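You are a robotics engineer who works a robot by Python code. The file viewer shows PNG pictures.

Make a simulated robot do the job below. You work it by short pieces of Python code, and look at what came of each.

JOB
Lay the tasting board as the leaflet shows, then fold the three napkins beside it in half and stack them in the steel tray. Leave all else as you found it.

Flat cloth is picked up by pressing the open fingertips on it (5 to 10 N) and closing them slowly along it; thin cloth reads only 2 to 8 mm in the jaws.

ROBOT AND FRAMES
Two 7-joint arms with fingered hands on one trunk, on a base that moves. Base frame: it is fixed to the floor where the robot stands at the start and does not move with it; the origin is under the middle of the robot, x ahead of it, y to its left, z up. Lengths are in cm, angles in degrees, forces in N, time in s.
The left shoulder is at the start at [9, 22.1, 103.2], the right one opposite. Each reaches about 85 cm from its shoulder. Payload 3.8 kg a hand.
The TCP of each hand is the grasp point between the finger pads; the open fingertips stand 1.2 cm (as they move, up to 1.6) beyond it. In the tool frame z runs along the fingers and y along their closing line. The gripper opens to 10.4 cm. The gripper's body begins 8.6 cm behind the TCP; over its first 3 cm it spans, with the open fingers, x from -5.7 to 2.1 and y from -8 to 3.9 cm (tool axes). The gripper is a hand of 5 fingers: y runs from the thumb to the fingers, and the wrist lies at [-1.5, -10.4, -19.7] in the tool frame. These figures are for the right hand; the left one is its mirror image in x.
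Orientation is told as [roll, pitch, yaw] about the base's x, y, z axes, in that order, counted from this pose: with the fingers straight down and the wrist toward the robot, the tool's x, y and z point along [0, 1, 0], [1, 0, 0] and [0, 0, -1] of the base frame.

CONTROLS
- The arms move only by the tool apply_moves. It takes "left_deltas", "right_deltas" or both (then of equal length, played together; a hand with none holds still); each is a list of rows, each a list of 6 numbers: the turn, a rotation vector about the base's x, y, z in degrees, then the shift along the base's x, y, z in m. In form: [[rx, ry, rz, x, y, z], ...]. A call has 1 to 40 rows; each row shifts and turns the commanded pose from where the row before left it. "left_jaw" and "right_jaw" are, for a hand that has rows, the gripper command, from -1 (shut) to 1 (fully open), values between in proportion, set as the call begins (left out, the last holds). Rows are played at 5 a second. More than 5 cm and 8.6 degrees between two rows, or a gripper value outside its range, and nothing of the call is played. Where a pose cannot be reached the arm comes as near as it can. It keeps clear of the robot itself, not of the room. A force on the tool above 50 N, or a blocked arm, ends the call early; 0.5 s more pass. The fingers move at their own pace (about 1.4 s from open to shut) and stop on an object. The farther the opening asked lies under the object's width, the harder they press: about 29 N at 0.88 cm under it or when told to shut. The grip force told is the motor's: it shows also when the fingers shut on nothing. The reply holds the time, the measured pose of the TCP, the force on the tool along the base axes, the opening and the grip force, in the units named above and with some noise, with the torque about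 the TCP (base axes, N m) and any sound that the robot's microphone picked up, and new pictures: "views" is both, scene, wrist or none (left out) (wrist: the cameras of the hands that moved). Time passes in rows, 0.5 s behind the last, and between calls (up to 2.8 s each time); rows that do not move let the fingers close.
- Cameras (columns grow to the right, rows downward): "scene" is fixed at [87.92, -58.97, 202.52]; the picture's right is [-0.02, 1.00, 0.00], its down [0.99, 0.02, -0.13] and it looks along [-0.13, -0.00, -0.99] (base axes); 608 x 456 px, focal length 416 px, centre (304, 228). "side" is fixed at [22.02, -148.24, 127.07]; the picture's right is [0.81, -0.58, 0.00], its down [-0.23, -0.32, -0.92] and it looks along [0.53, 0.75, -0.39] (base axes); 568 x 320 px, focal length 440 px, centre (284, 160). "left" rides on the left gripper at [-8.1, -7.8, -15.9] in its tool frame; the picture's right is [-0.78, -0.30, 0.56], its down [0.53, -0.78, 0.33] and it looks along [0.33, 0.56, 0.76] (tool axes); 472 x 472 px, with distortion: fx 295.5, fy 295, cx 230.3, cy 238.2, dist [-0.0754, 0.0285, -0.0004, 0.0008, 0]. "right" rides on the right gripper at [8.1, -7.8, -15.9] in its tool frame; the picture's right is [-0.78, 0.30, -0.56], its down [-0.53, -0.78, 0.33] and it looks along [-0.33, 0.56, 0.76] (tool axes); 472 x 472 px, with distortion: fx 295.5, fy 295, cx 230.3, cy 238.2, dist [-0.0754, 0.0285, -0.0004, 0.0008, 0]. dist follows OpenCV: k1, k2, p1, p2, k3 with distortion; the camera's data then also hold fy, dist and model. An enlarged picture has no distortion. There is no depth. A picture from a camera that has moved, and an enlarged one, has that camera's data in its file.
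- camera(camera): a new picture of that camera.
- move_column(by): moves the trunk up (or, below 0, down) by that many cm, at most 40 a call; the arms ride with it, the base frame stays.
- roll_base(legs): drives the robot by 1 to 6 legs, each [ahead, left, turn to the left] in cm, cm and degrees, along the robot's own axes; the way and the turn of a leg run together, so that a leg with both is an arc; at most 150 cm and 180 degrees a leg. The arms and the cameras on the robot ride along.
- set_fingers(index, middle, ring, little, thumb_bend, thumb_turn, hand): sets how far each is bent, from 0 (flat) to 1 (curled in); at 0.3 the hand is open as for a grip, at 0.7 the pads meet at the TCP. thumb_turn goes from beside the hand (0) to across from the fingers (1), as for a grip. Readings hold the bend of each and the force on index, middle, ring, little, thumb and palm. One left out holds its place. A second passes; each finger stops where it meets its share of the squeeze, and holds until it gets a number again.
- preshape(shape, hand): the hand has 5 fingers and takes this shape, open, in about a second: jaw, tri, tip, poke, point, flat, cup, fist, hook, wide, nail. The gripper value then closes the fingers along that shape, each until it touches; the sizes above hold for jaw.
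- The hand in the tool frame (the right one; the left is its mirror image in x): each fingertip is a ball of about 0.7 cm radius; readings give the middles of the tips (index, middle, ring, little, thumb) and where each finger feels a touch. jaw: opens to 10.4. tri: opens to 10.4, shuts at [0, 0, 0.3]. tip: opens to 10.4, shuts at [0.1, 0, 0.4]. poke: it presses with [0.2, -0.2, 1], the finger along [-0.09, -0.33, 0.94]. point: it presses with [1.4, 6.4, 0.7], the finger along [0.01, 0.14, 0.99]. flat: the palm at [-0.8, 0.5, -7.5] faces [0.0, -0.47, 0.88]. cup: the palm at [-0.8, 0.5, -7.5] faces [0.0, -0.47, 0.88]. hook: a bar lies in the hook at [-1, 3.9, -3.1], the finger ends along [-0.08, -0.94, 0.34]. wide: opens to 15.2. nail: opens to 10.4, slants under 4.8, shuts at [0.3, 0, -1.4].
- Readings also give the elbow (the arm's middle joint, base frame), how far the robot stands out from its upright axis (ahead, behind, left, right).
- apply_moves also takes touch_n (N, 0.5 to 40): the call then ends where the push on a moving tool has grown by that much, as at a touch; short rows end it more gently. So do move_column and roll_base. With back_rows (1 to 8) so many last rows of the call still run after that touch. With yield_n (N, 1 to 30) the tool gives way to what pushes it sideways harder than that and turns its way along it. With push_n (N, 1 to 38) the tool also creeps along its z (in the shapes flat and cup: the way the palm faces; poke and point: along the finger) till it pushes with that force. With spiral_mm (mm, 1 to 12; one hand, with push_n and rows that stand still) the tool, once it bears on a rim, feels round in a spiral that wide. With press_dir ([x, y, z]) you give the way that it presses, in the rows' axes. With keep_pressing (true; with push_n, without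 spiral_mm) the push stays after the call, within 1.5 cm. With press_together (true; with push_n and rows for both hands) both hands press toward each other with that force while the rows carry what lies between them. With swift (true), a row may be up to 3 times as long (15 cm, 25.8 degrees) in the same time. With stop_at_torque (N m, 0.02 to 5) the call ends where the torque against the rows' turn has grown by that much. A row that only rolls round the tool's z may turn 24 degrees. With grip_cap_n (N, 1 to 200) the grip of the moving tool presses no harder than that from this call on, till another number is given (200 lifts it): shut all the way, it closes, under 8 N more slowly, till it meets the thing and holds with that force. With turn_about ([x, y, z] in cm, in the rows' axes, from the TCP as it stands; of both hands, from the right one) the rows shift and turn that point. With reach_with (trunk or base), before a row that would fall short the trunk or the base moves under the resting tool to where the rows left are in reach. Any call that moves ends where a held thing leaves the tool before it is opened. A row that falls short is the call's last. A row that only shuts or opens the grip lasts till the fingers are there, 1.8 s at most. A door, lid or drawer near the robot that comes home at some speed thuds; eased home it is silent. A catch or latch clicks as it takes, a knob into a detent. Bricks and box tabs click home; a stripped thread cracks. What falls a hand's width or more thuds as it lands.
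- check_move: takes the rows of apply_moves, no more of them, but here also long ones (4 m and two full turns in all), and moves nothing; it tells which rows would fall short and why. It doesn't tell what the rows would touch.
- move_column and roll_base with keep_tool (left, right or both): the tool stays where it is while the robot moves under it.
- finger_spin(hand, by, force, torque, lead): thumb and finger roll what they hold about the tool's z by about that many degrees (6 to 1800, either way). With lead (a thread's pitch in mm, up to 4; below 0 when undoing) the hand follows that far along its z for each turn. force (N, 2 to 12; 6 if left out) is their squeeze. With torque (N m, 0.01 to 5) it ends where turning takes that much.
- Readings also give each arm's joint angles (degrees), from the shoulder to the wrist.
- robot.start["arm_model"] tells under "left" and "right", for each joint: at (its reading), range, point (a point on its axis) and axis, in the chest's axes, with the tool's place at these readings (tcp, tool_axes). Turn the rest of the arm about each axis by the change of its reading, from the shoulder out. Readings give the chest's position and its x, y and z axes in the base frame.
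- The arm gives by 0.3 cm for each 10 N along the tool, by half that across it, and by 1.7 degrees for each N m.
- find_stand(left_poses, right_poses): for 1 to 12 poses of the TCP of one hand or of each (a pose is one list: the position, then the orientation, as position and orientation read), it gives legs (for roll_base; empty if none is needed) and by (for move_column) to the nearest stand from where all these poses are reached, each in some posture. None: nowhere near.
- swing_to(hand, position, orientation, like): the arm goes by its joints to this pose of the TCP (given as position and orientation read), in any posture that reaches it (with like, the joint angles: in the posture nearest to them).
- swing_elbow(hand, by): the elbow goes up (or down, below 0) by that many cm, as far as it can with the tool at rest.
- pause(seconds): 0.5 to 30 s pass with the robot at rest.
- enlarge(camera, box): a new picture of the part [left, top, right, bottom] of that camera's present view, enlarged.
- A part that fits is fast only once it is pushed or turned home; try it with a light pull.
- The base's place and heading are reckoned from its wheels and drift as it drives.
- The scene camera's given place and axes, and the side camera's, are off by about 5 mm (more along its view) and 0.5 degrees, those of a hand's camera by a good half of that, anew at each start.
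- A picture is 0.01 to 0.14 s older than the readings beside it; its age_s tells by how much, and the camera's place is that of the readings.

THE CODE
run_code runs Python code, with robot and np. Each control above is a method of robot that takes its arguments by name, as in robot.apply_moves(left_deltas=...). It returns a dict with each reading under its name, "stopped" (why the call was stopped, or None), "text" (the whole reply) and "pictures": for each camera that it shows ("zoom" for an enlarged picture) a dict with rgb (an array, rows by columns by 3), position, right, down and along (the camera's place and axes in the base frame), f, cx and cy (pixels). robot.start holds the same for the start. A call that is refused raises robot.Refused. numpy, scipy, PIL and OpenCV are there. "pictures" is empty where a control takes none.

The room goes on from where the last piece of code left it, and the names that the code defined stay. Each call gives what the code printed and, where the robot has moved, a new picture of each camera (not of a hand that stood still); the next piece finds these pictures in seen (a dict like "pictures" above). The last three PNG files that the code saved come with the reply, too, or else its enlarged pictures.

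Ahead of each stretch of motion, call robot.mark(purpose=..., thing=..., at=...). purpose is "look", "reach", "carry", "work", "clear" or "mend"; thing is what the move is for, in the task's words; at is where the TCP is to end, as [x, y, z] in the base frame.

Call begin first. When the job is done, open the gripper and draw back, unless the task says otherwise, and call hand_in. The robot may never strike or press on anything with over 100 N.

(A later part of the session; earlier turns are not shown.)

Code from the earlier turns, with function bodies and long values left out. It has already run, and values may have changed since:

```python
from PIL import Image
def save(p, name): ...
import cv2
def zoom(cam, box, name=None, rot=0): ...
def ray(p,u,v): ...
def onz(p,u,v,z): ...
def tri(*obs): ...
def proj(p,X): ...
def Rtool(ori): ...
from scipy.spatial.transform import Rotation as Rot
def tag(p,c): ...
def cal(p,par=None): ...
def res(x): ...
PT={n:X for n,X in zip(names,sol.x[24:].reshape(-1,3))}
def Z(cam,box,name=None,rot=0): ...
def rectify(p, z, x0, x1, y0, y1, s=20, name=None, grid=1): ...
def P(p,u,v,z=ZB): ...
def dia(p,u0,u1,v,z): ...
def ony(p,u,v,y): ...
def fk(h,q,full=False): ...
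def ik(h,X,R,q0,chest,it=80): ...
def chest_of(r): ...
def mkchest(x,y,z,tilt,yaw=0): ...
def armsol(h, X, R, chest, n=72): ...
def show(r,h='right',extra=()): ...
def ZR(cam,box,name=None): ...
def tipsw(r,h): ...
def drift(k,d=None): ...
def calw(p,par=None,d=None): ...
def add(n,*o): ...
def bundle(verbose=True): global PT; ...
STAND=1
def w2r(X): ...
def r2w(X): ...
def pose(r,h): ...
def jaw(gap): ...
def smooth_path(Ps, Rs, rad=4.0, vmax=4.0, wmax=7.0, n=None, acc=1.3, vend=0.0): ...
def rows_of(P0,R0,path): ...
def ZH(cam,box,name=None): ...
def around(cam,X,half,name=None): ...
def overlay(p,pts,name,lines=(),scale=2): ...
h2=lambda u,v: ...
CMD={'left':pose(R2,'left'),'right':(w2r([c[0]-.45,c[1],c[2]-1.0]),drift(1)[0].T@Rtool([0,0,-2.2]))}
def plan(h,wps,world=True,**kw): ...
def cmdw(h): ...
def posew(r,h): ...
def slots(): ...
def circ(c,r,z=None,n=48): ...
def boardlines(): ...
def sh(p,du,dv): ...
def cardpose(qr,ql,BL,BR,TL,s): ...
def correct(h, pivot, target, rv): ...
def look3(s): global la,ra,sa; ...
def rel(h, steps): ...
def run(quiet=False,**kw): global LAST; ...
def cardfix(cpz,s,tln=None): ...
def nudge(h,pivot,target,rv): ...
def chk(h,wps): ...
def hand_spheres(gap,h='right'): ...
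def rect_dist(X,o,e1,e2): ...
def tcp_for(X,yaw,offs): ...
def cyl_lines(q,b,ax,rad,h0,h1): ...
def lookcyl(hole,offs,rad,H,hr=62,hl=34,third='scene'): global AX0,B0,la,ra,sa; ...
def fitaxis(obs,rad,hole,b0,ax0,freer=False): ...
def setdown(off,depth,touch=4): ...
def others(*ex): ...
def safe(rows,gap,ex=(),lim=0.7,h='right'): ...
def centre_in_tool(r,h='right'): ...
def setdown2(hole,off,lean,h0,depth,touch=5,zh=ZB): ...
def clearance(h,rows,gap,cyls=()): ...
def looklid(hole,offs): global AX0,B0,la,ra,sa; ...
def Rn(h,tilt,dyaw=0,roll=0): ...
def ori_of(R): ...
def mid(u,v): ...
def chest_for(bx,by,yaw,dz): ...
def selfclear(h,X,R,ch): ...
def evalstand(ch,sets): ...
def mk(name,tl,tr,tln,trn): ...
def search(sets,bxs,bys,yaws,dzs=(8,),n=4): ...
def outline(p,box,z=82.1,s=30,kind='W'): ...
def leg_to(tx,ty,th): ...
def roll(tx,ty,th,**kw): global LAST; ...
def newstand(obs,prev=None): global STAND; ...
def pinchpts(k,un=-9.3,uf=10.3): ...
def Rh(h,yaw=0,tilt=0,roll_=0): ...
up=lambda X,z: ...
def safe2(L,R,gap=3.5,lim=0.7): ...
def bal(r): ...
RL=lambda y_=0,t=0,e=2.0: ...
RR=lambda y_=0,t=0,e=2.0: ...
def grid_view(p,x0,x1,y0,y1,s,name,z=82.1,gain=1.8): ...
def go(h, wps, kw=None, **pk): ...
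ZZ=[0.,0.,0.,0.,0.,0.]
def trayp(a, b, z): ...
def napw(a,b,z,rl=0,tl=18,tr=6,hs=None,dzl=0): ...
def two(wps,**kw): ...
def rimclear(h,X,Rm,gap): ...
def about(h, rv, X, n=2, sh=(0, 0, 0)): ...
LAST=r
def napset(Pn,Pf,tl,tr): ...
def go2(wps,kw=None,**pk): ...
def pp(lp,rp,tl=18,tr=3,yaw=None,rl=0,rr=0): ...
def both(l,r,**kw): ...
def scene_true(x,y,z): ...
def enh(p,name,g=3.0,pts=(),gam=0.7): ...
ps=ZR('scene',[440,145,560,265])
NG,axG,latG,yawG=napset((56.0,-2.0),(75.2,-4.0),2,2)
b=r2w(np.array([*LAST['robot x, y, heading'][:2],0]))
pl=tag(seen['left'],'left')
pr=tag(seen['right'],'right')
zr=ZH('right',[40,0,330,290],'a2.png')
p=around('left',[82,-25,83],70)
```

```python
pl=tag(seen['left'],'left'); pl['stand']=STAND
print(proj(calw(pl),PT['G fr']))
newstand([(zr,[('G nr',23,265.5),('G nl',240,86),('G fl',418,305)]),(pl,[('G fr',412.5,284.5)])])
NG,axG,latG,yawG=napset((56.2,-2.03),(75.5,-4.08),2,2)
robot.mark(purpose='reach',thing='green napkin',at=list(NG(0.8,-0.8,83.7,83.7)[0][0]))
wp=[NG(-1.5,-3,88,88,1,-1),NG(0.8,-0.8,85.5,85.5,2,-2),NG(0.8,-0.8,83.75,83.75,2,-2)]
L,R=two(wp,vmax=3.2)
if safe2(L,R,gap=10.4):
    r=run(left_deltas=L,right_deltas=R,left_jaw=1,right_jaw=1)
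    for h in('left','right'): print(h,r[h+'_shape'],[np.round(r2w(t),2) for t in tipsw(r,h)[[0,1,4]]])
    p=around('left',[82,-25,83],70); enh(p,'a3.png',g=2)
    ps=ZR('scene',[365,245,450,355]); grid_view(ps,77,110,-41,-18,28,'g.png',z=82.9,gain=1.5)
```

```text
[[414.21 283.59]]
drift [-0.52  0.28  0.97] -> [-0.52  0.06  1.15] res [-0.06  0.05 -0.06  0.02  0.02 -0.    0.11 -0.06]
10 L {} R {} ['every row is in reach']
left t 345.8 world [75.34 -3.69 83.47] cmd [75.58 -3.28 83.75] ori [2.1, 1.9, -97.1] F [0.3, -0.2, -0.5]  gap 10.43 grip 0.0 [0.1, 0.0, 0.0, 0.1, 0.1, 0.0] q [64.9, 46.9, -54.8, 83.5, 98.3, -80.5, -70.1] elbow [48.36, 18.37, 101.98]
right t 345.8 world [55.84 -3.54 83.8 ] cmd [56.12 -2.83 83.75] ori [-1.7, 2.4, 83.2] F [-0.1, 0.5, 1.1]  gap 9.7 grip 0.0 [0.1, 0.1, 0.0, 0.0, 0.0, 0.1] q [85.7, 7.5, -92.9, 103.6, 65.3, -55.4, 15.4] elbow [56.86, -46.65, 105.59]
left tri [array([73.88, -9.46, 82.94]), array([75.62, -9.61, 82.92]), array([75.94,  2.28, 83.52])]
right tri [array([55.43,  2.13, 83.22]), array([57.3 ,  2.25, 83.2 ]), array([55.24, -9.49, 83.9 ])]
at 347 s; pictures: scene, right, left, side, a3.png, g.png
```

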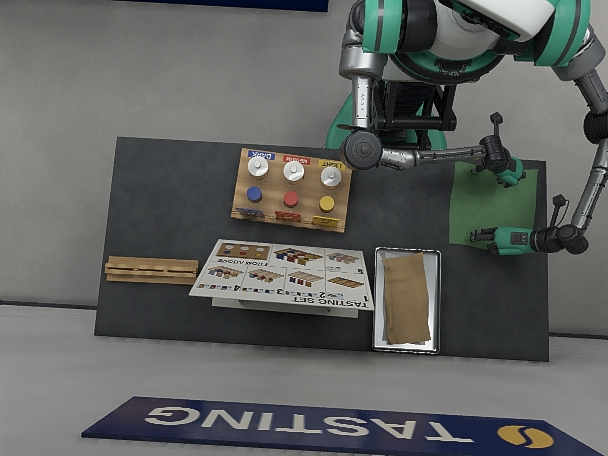

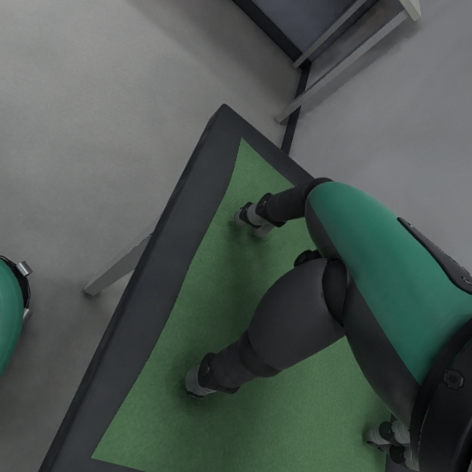

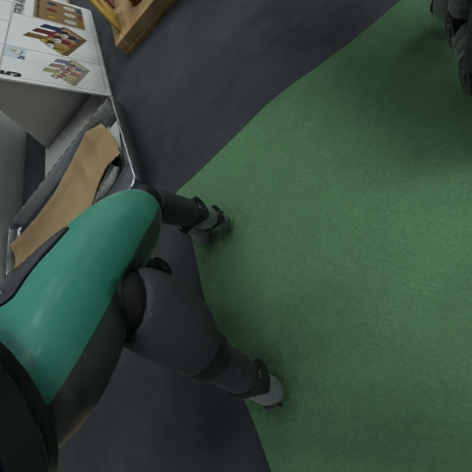

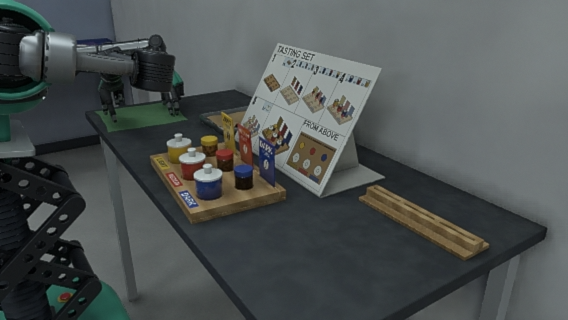

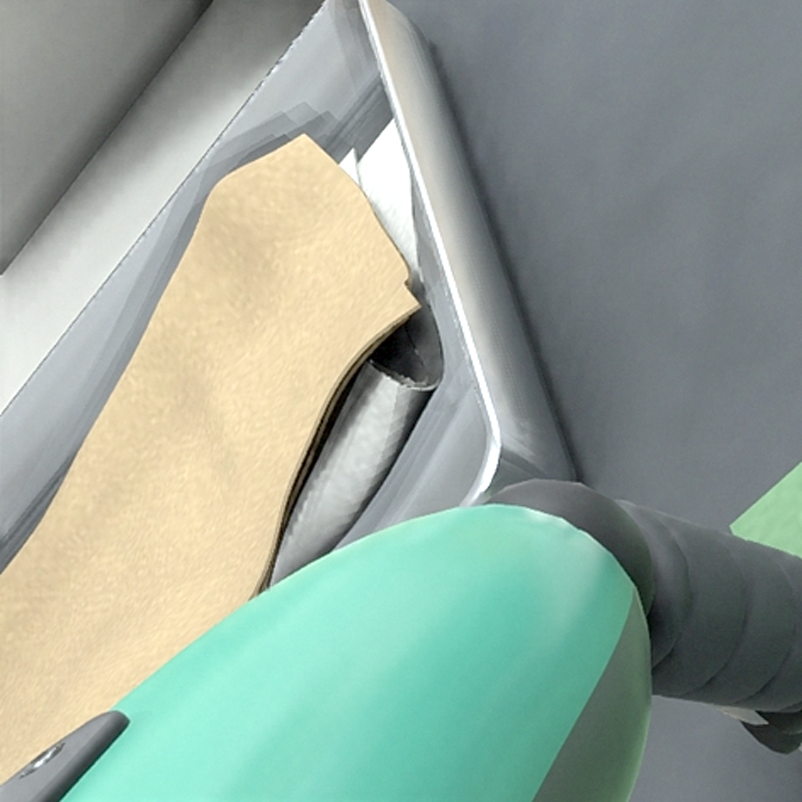

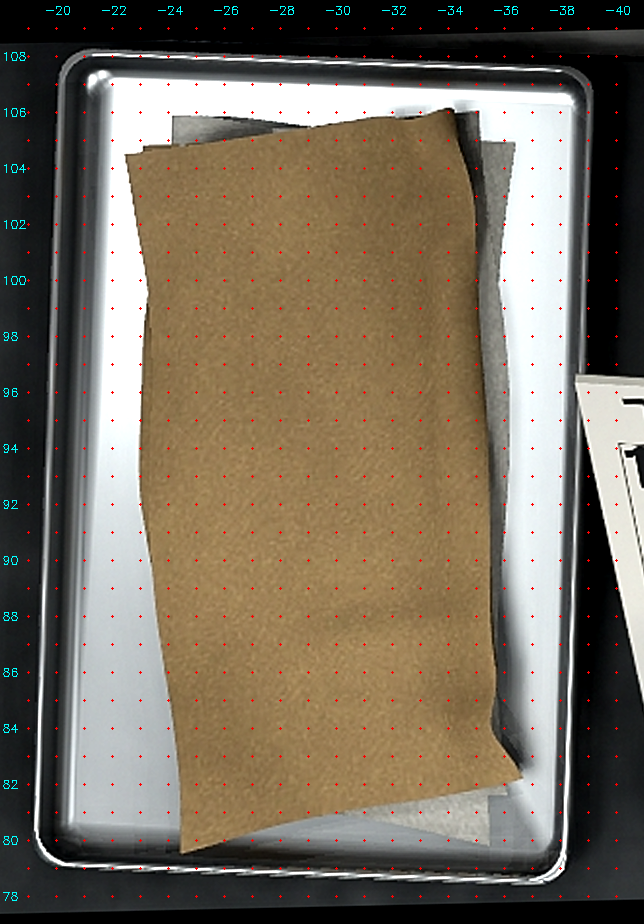

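```python
for h in('left','right'):
    Pm,Rm=pose(LAST,h); CMD[h]=(np.array([Pm[0],Pm[1],CMD[h][0][2]]),CMD[h][1])
robot.mark(purpose='work',thing='green napkin',at=list(NG(3.9,-3.9,83.3,83.3)[0][0]))
r=run(left_deltas=rel('left',[[0.3,0.45,-0.05],[0.1,0.1,-0.1]]),right_deltas=rel('right',[[0.3,0.6,-0.2],[0.1,0.15,-0.25]]))
for i in range(3):
    r=run(left_deltas=[ZZ]*2,right_deltas=[ZZ]*2,push_n=3.5,press_dir=[0,0,-1],quiet=True)
    if r['left_force'][2]>1.8 and r['right_force'][2]>1.8: break
bal(r)
for h in('left','right'): print(h,[np.round(r2w(t),2) for t in tipsw(r,h)[[0,1,4]]])
if r['left_force'][2]>1.5 and r['right_force'][2]>1.5:
    r=run(left_deltas=rel('left',[list(latG*0.42)]*8),right_deltas=rel('right',[list(-latG*0.42)]*8),push_n=3.5,press_dir=[0,0,-1])
    bal(r)
for h in('left','right'): print(h,[np.round(r2w(t),2) for t in tipsw(r,h)[[0,1,4]]])
pl=around('left',[75,-3,82.5],150,'a2.png')
pr=around('right',[56,-3,82.5],150,'a3.png')
ps=ZR('scene',[440,145,560,265]); grid_view(ps,49,82,-19,13,26,'g.png',gain=1.6)
```

```text
left t 348.2 world [75.67 -3.22 83.26] cmd [75.74 -3.14 83.6 ] ori [2.3, 1.8, -97.1] F [-0.3, 0.6, 1.8]  gap 10.43 grip 0.0 [0.0, 0.1, 0.0, 0.1, 0.0, 0.0] q [64.8, 47.0, -54.5, 82.2, 98.6, -80.9, -71.3] elbow [48.39, 18.31, 102.01]
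right t 348.2 world [56.19 -2.67 83.38] cmd [56.24 -2.79 83.3 ] ori [-1.7, 2.4, 83.2] F [0.2, -0.1, -0.9]  gap 9.7 grip 0.1 [0.0, 0.0, 0.0, 0.1, 0.0, 0.0] q [85.2, 6.1, -93.1, 101.5, 65.4, -55.0, 14.6] elbow [56.92, -45.79, 105.32]
left F [ 1.7 -0.4  3.1] M [-0.2  -0.02  0.07] centre of push y -6.3
right F [-1.   0.4  3.5] M [ 0.17 -0.03  0.03] centre of push y 4.7
left [array([74.22, -8.91, 82.76]), array([75.99, -9.07, 82.8 ]), array([76.28,  2.83, 83.3 ])]
right [array([55.79,  2.96, 82.76]), array([57.65,  3.14, 82.65]), array([55.6 , -8.66, 83.39])]
left t 351.2 world [75.76  0.08 83.33] cmd [75.76  0.08 83.33] ori [2.1, 1.4, -97.2] F [-0.5, -2.3, 3.6]  gap 10.34 grip 0.1 [0.1, 0.1, 0.0, 0.0, 0.0, 0.1] q [64.3, 48.8, -52.9, 79.1, 100.2, -82.9, -76.1] elbow [47.53, 19.04, 102.08]
right t 351.2 world [55.77 -5.96 83.33] cmd [55.77 -5.96 83.33] ori [-1.7, 1.6, 83.3] F [0.6, 3.5, 3.7]  gap 9.7 grip 0.0 [0.0, 0.0, 0.1, 0.1, 0.1, 0.0] q [84.7, 13.0, -93.2, 108.3, 64.2, -54.4, 14.7] elbow [56.62, -49.62, 105.02]
left F [-0.5 -2.3  3.6] M [-0.29 -0.01 -0.02] centre of push y -7.4
right F [0.6 3.5 3.7] M [ 0.3  -0.12  0.03] centre of push y 7.1
left [array([74.28, -5.69, 82.85]), array([75.87, -5.86, 82.75]), array([76.37,  6.05, 83.33])]
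right [array([55.57, -0.23, 82.81]), array([57.21, -0.1 , 82.71]), array([ 55.18, -11.91,  83.35])]
at 352 s; pictures: scene, right, left, side, a2.png, a3.png, g.png
```

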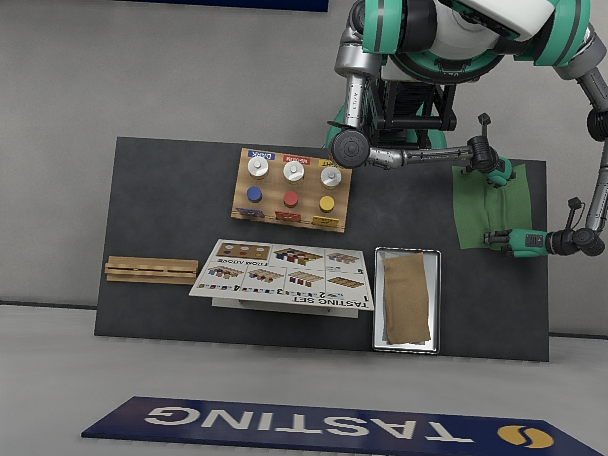

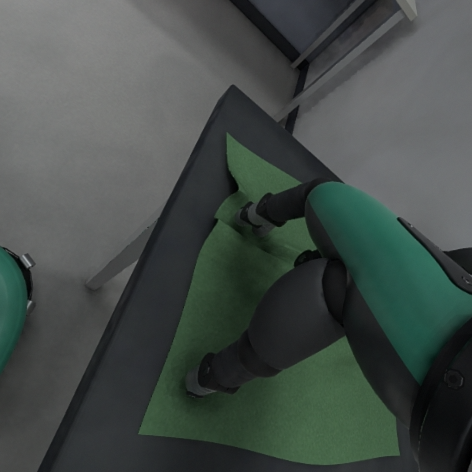

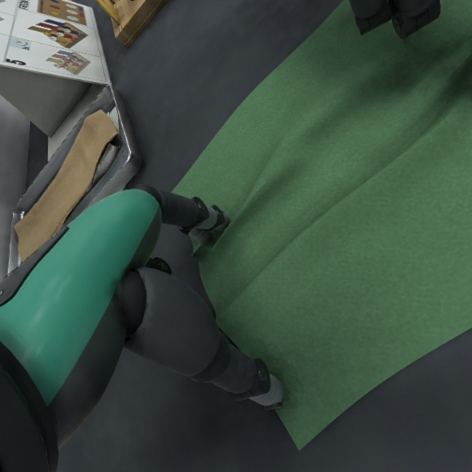

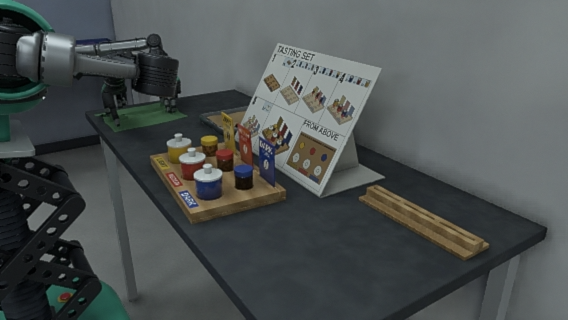

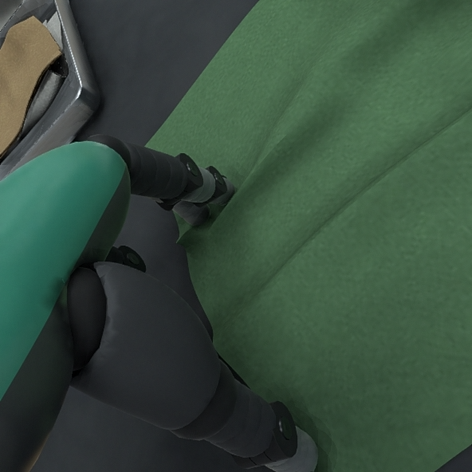

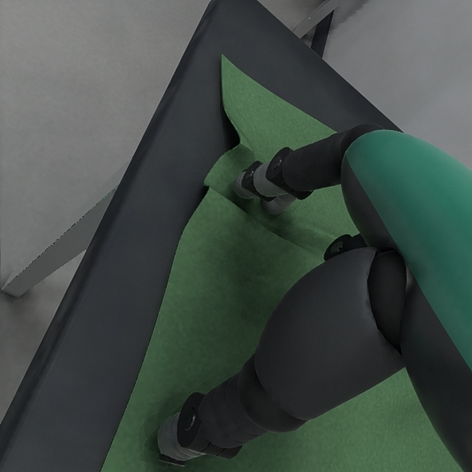

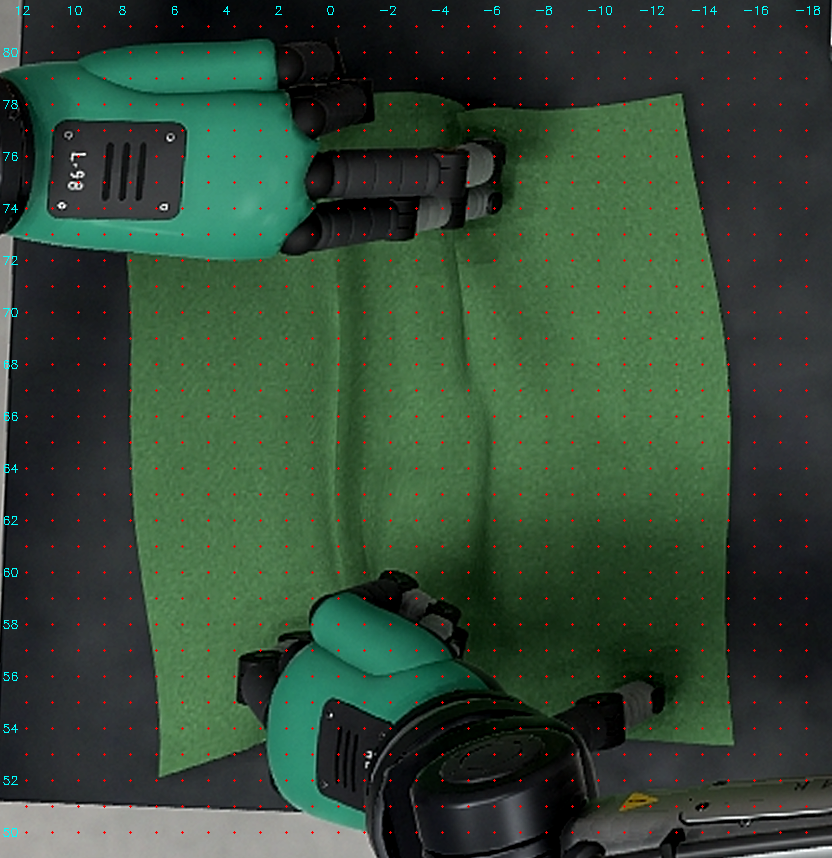

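```python
pl=around('left',[75,-2.5,82.5],90)
grid_view(pl,68,81,-10,7,48,'g2.png',z=82.15,gain=2.6)
pr=around('right',[56,-2,82.5],100)
grid_view(pr,50,63,-11,7,46,'g3.png',z=82.15,gain=2.6)
p=around('side',[65,-2,83],45); enh(p,'a1.png',g=2.2)
```

```text
at 355 s; pictures: g2.png, g3.png, a1.png
```

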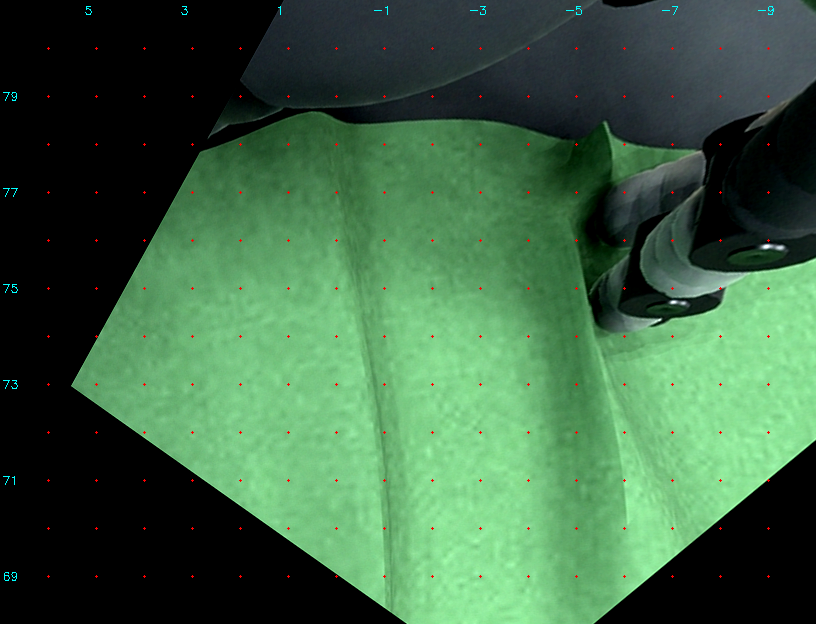

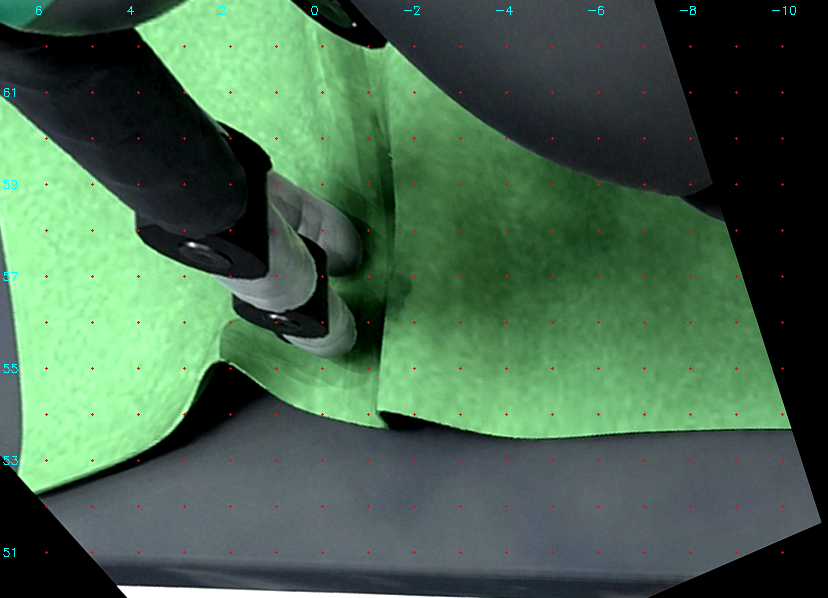

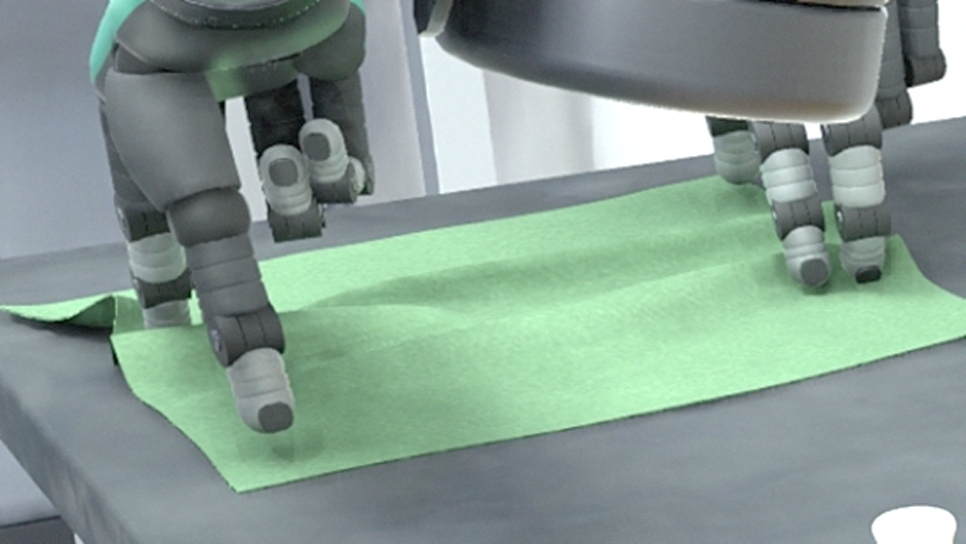

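```python
d=np.array([-np.sin(np.radians(6)),np.cos(np.radians(6)),0])
XL=r2w(tipsw(LAST,'left')[[0,1]].mean(0)); XR=r2w(tipsw(LAST,'right')[[0,1]].mean(0))
def about2(h,rv,X,n,sh):
    P_,R_=cmdw(h); out=[]; X=np.array(X,float); sh=np.array(sh,float)
    for i in range(n):
        Rm=Rot.from_rotvec(np.radians(np.array(rv,float)/n)).as_matrix(); P2=X+Rm@(P_-X)+sh/n
        out.append(list(np.array(rv,float)/n)+list(P2-P_)); P_=P2; X=X+sh/n
    return rel(h,out)
L=about2('left',[0,0,13],XL,8,d*2.9); R=about2('right',[0,0,13],XR,8,-d*2.4)
if safe2(L,R,gap=10.4):
    r=run(left_deltas=L,right_deltas=R,push_n=3.5,press_dir=[0,0,-1])
    bal(r)
for h in('left','right'): print(h,[np.round(r2w(t),2) for t in tipsw(r,h)[[0,1,4]]])
pl=around('left',[75,-1,82.5],100)
grid_view(pl,68,81,-9,8,48,'g2.png',z=82.15,gain=2.6)
pr=around('right',[56,-4,82.5],100)
grid_view(pr,50,63,-13,5,46,'g3.png',z=82.15,gain=2.6)
ps=ZR('scene',[440,145,560,265]); grid_view(ps,49,82,-19,13,26,'g.png',gain=1.6)
```

```text
8 L {} R {} ['every row is in reach']
left t 359.6 world [74.37  3.01 83.26] cmd [74.37  3.01 83.26] ori [2.4, 1.5, -84.3] F [0.5, -2.2, 3.7]  gap 10.4 grip 0.1 [0.0, 0.1, 0.0, 0.0, 0.0, 0.0] q [58.5, 58.2, -50.0, 88.4, 100.3, -74.3, -65.3] elbow [43.81, 22.32, 102.89]
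right t 359.6 world [57.48 -8.36 83.3 ] cmd [57.48 -8.36 83.3 ] ori [-1.7, 1.9, 96.1] F [0.0, 2.0, 4.2]  gap 9.67 grip 0.1 [0.1, 0.1, 0.1, 0.0, 0.0, 0.0] q [84.8, 16.8, -91.7, 105.4, 78.8, -53.1, -9.7] elbow [56.36, -51.49, 105.29]
left F [ 0.5 -2.2  3.7] M [-0.24 -0.04  0.  ] centre of push y -5.8
right F [0.  2.  4.2] M [ 0.34 -0.04  0.01] centre of push y 7.6
left [array([74.22, -2.94, 82.77]), array([75.8 , -2.75, 82.68]), array([73.63,  8.96, 83.27])]
right [array([55.96, -2.72, 82.79]), array([57.58, -2.45, 82.71]), array([ 58.23, -14.3 ,  83.35])]
at 361 s; pictures: scene, right, left, side, g2.png, g3.png, g.png
```

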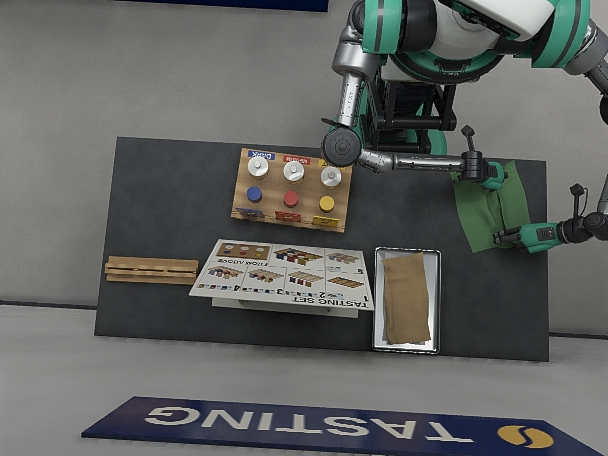

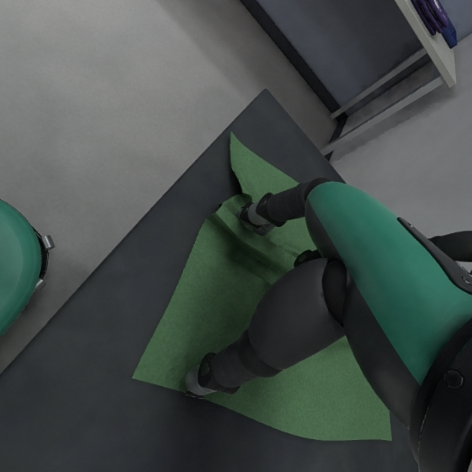

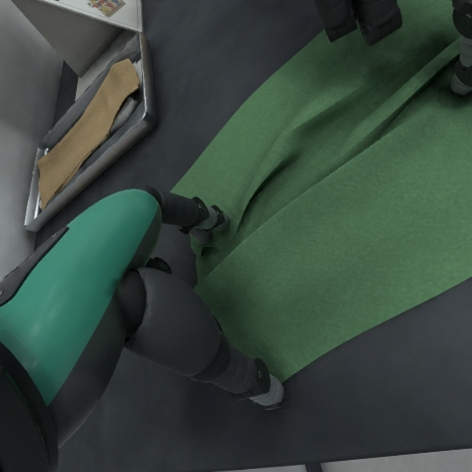

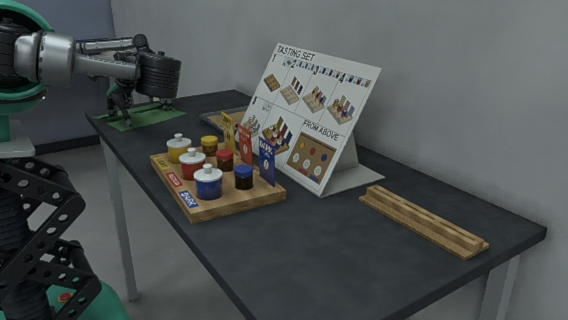

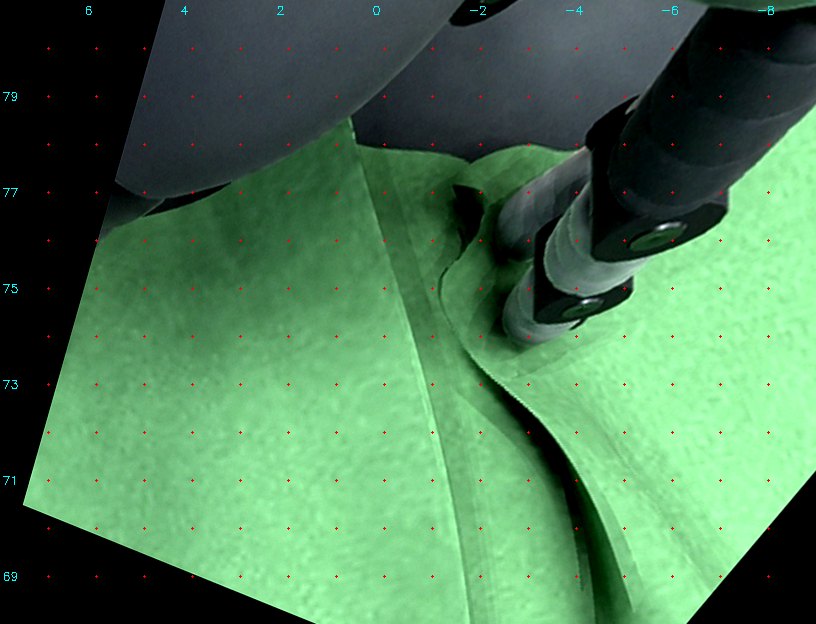

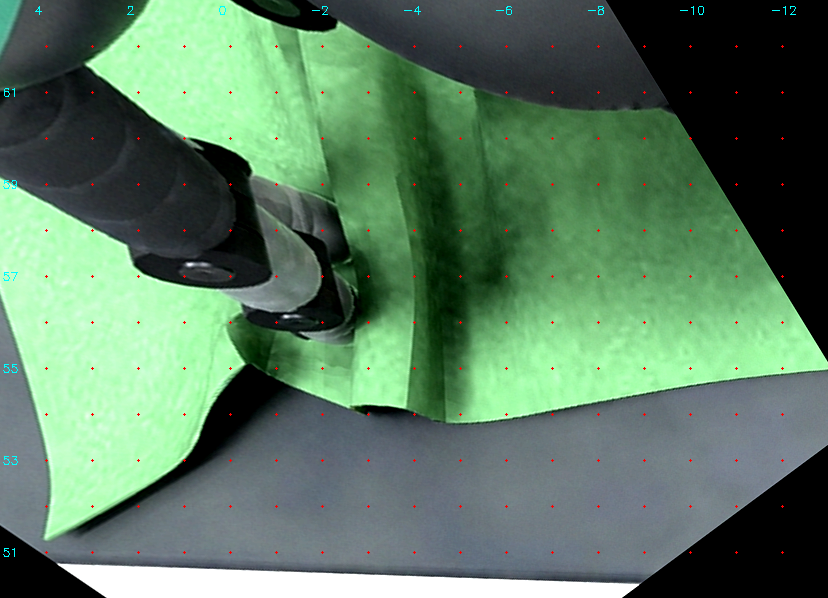

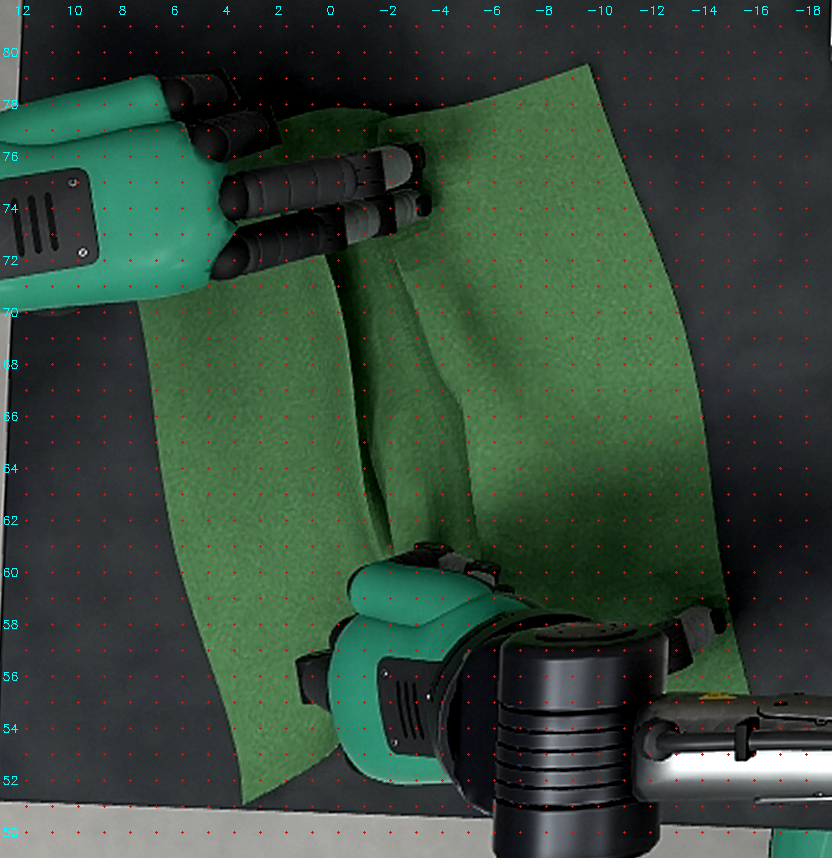

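```python
robot.mark(purpose='mend',thing='green napkin',at=[75.7,-2.5,83.3])
XL=r2w(tipsw(LAST,'left')[[0,1]].mean(0)); XR=r2w(tipsw(LAST,'right')[[0,1]].mean(0))
L=about2('left',[0,0,-13],XL,10,[0.1,-5.0,0]); R=about2('right',[0,0,-13],XR,10,[-0.1,4.6,0])
if safe2(L,R,gap=10.4):
    r=run(left_deltas=L,right_deltas=R,push_n=3.0,press_dir=[0,0,-1])
    bal(r)
for h in('left','right'): print(h,[np.round(r2w(t),2) for t in tipsw(r,h)[[0,1,4]]])
pl=around('left',[75,-3,82.5],100)
grid_view(pl,68,81,-11,6,48,'g2.png',z=82.15,gain=2.6)
pr=around('right',[56,-2,82.5],100)
grid_view(pr,50,63,-10,8,46,'g3.png',z=82.15,gain=2.6)
ps=ZR('scene',[440,145,560,265]); grid_view(ps,49,82,-19,13,26,'g.png',gain=1.6)
```

```text
10 L {} R {} ['every row is in reach']
left t 363.8 world [75.57 -1.81 83.28] cmd [75.57 -1.81 83.28] ori [2.3, 2.0, -97.3] F [-0.4, 1.9, 3.9]  gap 10.32 grip 0.0 [0.0, 0.0, 0.0, 0.0, 0.1, 0.1] q [63.8, 47.5, -52.6, 81.5, 98.2, -82.2, -72.9] elbow [47.83, 18.34, 101.9]
right t 363.8 world [55.87 -3.88 83.37] cmd [55.87 -3.88 83.37] ori [-1.6, 1.8, 82.9] F [0.8, -2.4, 3.2]  gap 9.65 grip 0.0 [0.0, 0.0, 0.0, 0.0, 0.0, 0.0] q [84.2, 8.8, -92.6, 104.2, 64.2, -55.1, 14.8] elbow [56.79, -47.54, 104.82]
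left F [-0.4  1.9  3.9] M [-0.15  0.03  0.  ] centre of push y -4.4
right F [ 0.8 -2.4  3.2] M [ 0.19 -0.07 -0.05] centre of push y 6.8
left [array([74.08, -7.57, 82.74]), array([75.86, -7.66, 82.7 ]), array([76.19,  4.16, 83.34])]
right [array([55.6 ,  1.77, 82.76]), array([57.41,  1.7 , 82.85]), array([55.25, -9.83, 83.41])]
at 365 s; pictures: scene, right, left, side, g2.png, g3.png, g.png
```

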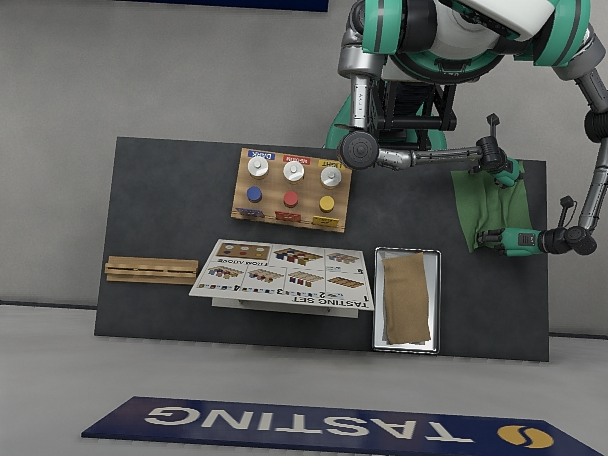

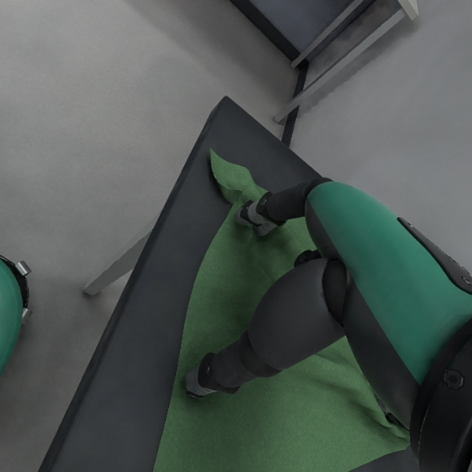

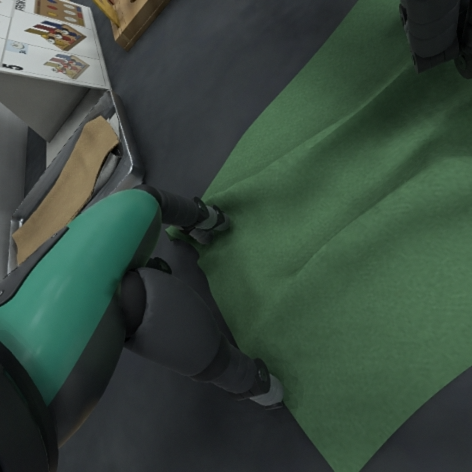

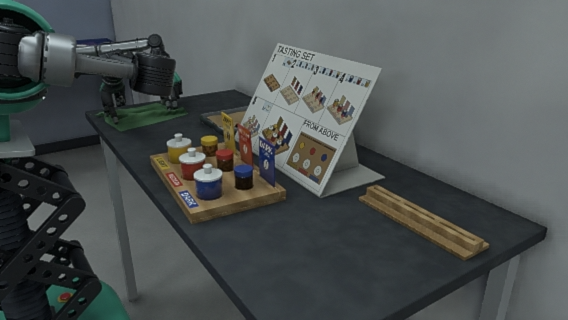

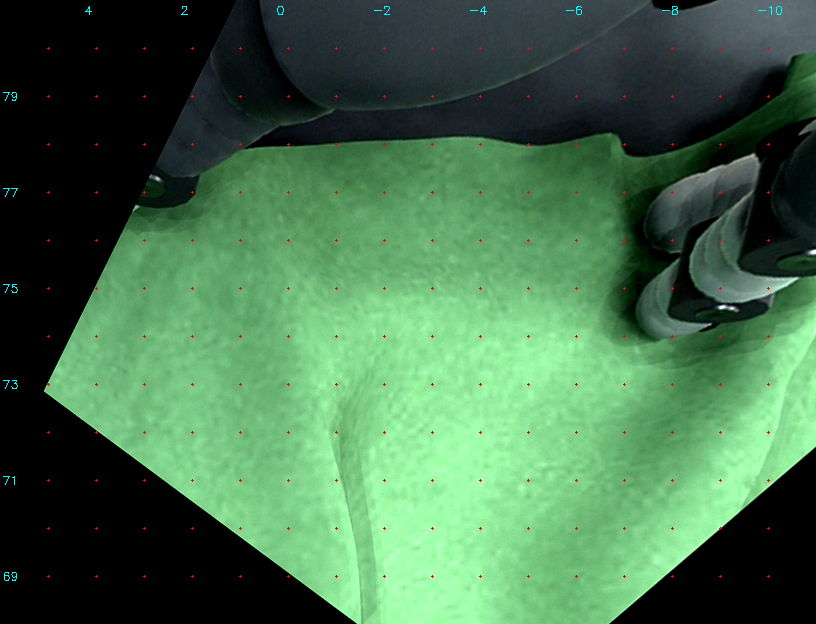

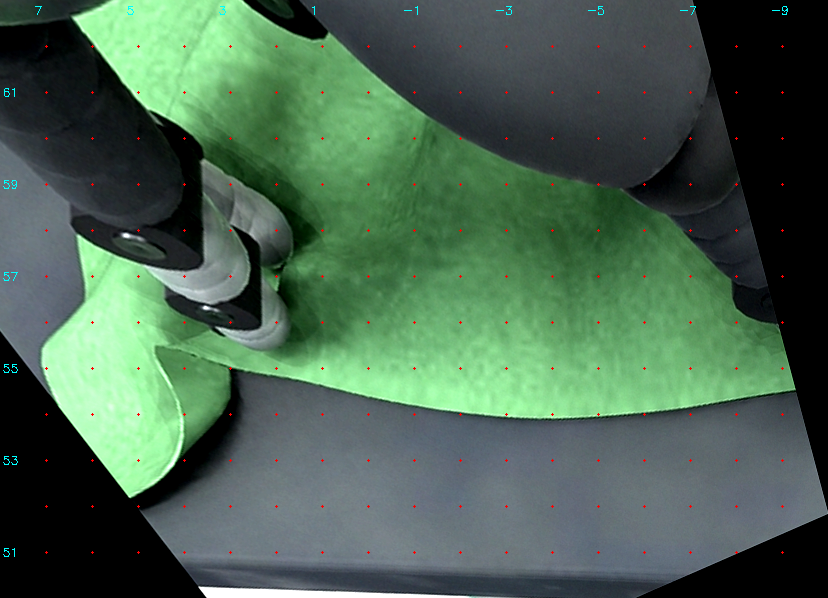

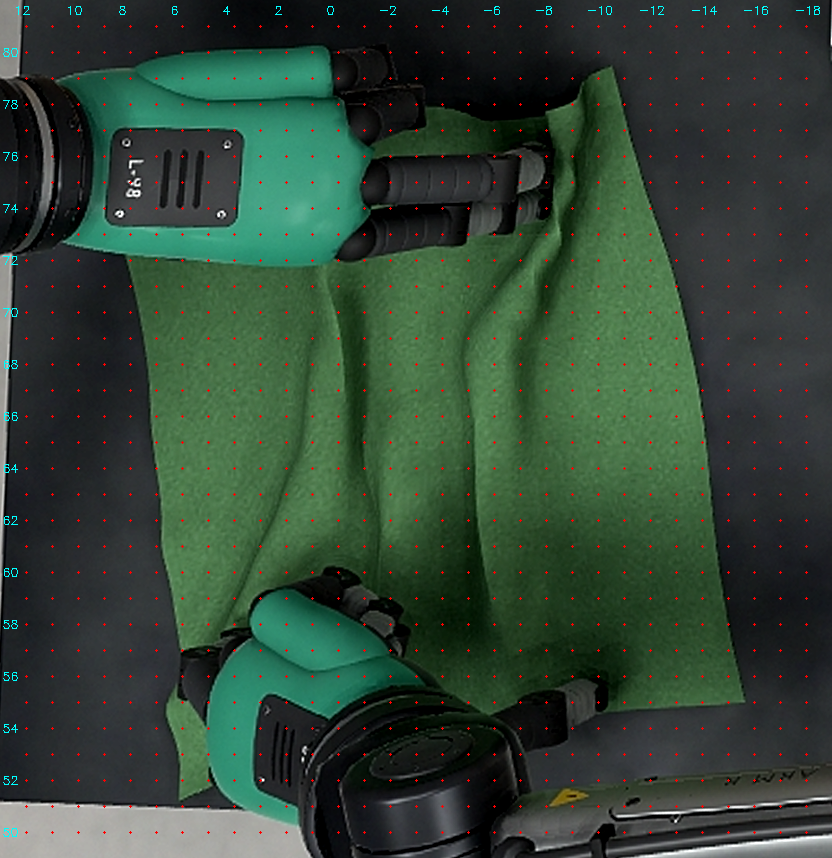

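```python
p=tag(robot.camera(camera='left')['pictures']['left'],'left'); p['stand']=STAND
print('left edge',[np.round(onz(calw(p),u,v,82.15)[:2],1) for u,v in((360,467),(410,415),(470,365))],'far edge',[np.round(onz(calw(p),u,v,82.15)[:2],1) for u,v in((335,468),(290,412))])
robot.mark(purpose='mend',thing='green napkin',at=[74.6,-0.1,83.3])
wp=[pp([75.55,-1.7,84.3],[55.9,-4.0,84.3],tl=2,tr=2,yaw=-5,rl=2,rr=-2),pp([74.6,-0.1,84.3],[57.3,-6.5,84.3],tl=2,tr=2,yaw=4,rl=2,rr=-2),pp([74.6,-0.1,83.55],[57.3,-6.5,83.45],tl=2,tr=2,yaw=4,rl=2,rr=-2)]
r=go2(wp,vmax=1.3,rad=0.4)
bal(r)
for h in('left','right'): print(h,[np.round(r2w(t),2) for t in tipsw(r,h)[[0,1,4]]])
pl=around('left',[75,-2,82.5],130)
grid_view(pl,67,81,-11,10,40,'g2.png',z=82.15,gain=2.6)
pr=around('right',[56,-5,82.5],140)
grid_view(pr,50,64,-17,8,34,'g3.png',z=82.15,gain=2.6)
ps=ZR('scene',[440,145,560,265]); grid_view(ps,49,82,-19,13,26,'g.png',gain=1.6)
```

```text
left edge [array([74.4,  8.8]), array([71. ,  7.9]), array([67.7,  7.3])] far edge [array([75.6,  8.4]), array([76.4,  5.3])]
left t 368.8 world [74.67 -0.03 83.59] cmd [74.6  -0.1  83.55] ori [2.2, 2.1, -87.1] F [0.1, -0.2, -0.1]  gap 10.38 grip 0.1 [0.1, 0.0, 0.0, 0.1, 0.1, 0.1] q [59.9, 53.9, -50.4, 88.5, 97.5, -76.2, -63.7] elbow [45.4, 20.9, 101.66]
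right t 368.8 world [57.42 -6.65 83.37] cmd [57.3  -6.5  83.45] ori [-1.7, 1.9, 93.3] F [-0.3, 0.1, 1.9]  gap 9.65 grip 0.0 [0.0, 0.2, 0.1, 0.0, 0.1, 0.0] q [84.1, 13.5, -91.3, 103.3, 75.5, -53.7, -4.9] elbow [56.51, -49.74, 105.12]
left F [ 0.1 -0.2 -0.1] M [-0.01  0.    0.  ] centre of push y -0.8
right F [-0.3  0.1  1.9] M [ 0.13 -0.01  0.03] centre of push y 6.8
left [array([74.23, -5.96, 83.04]), array([76.02, -5.78, 82.94]), array([74.22,  5.96, 83.66])]
right [array([56.1 , -0.94, 82.85]), array([57.9 , -0.78, 82.74]), array([ 57.88, -12.62,  83.42])]
at 370 s; pictures: scene, right, left, side, g2.png, g3.png, g.png
```

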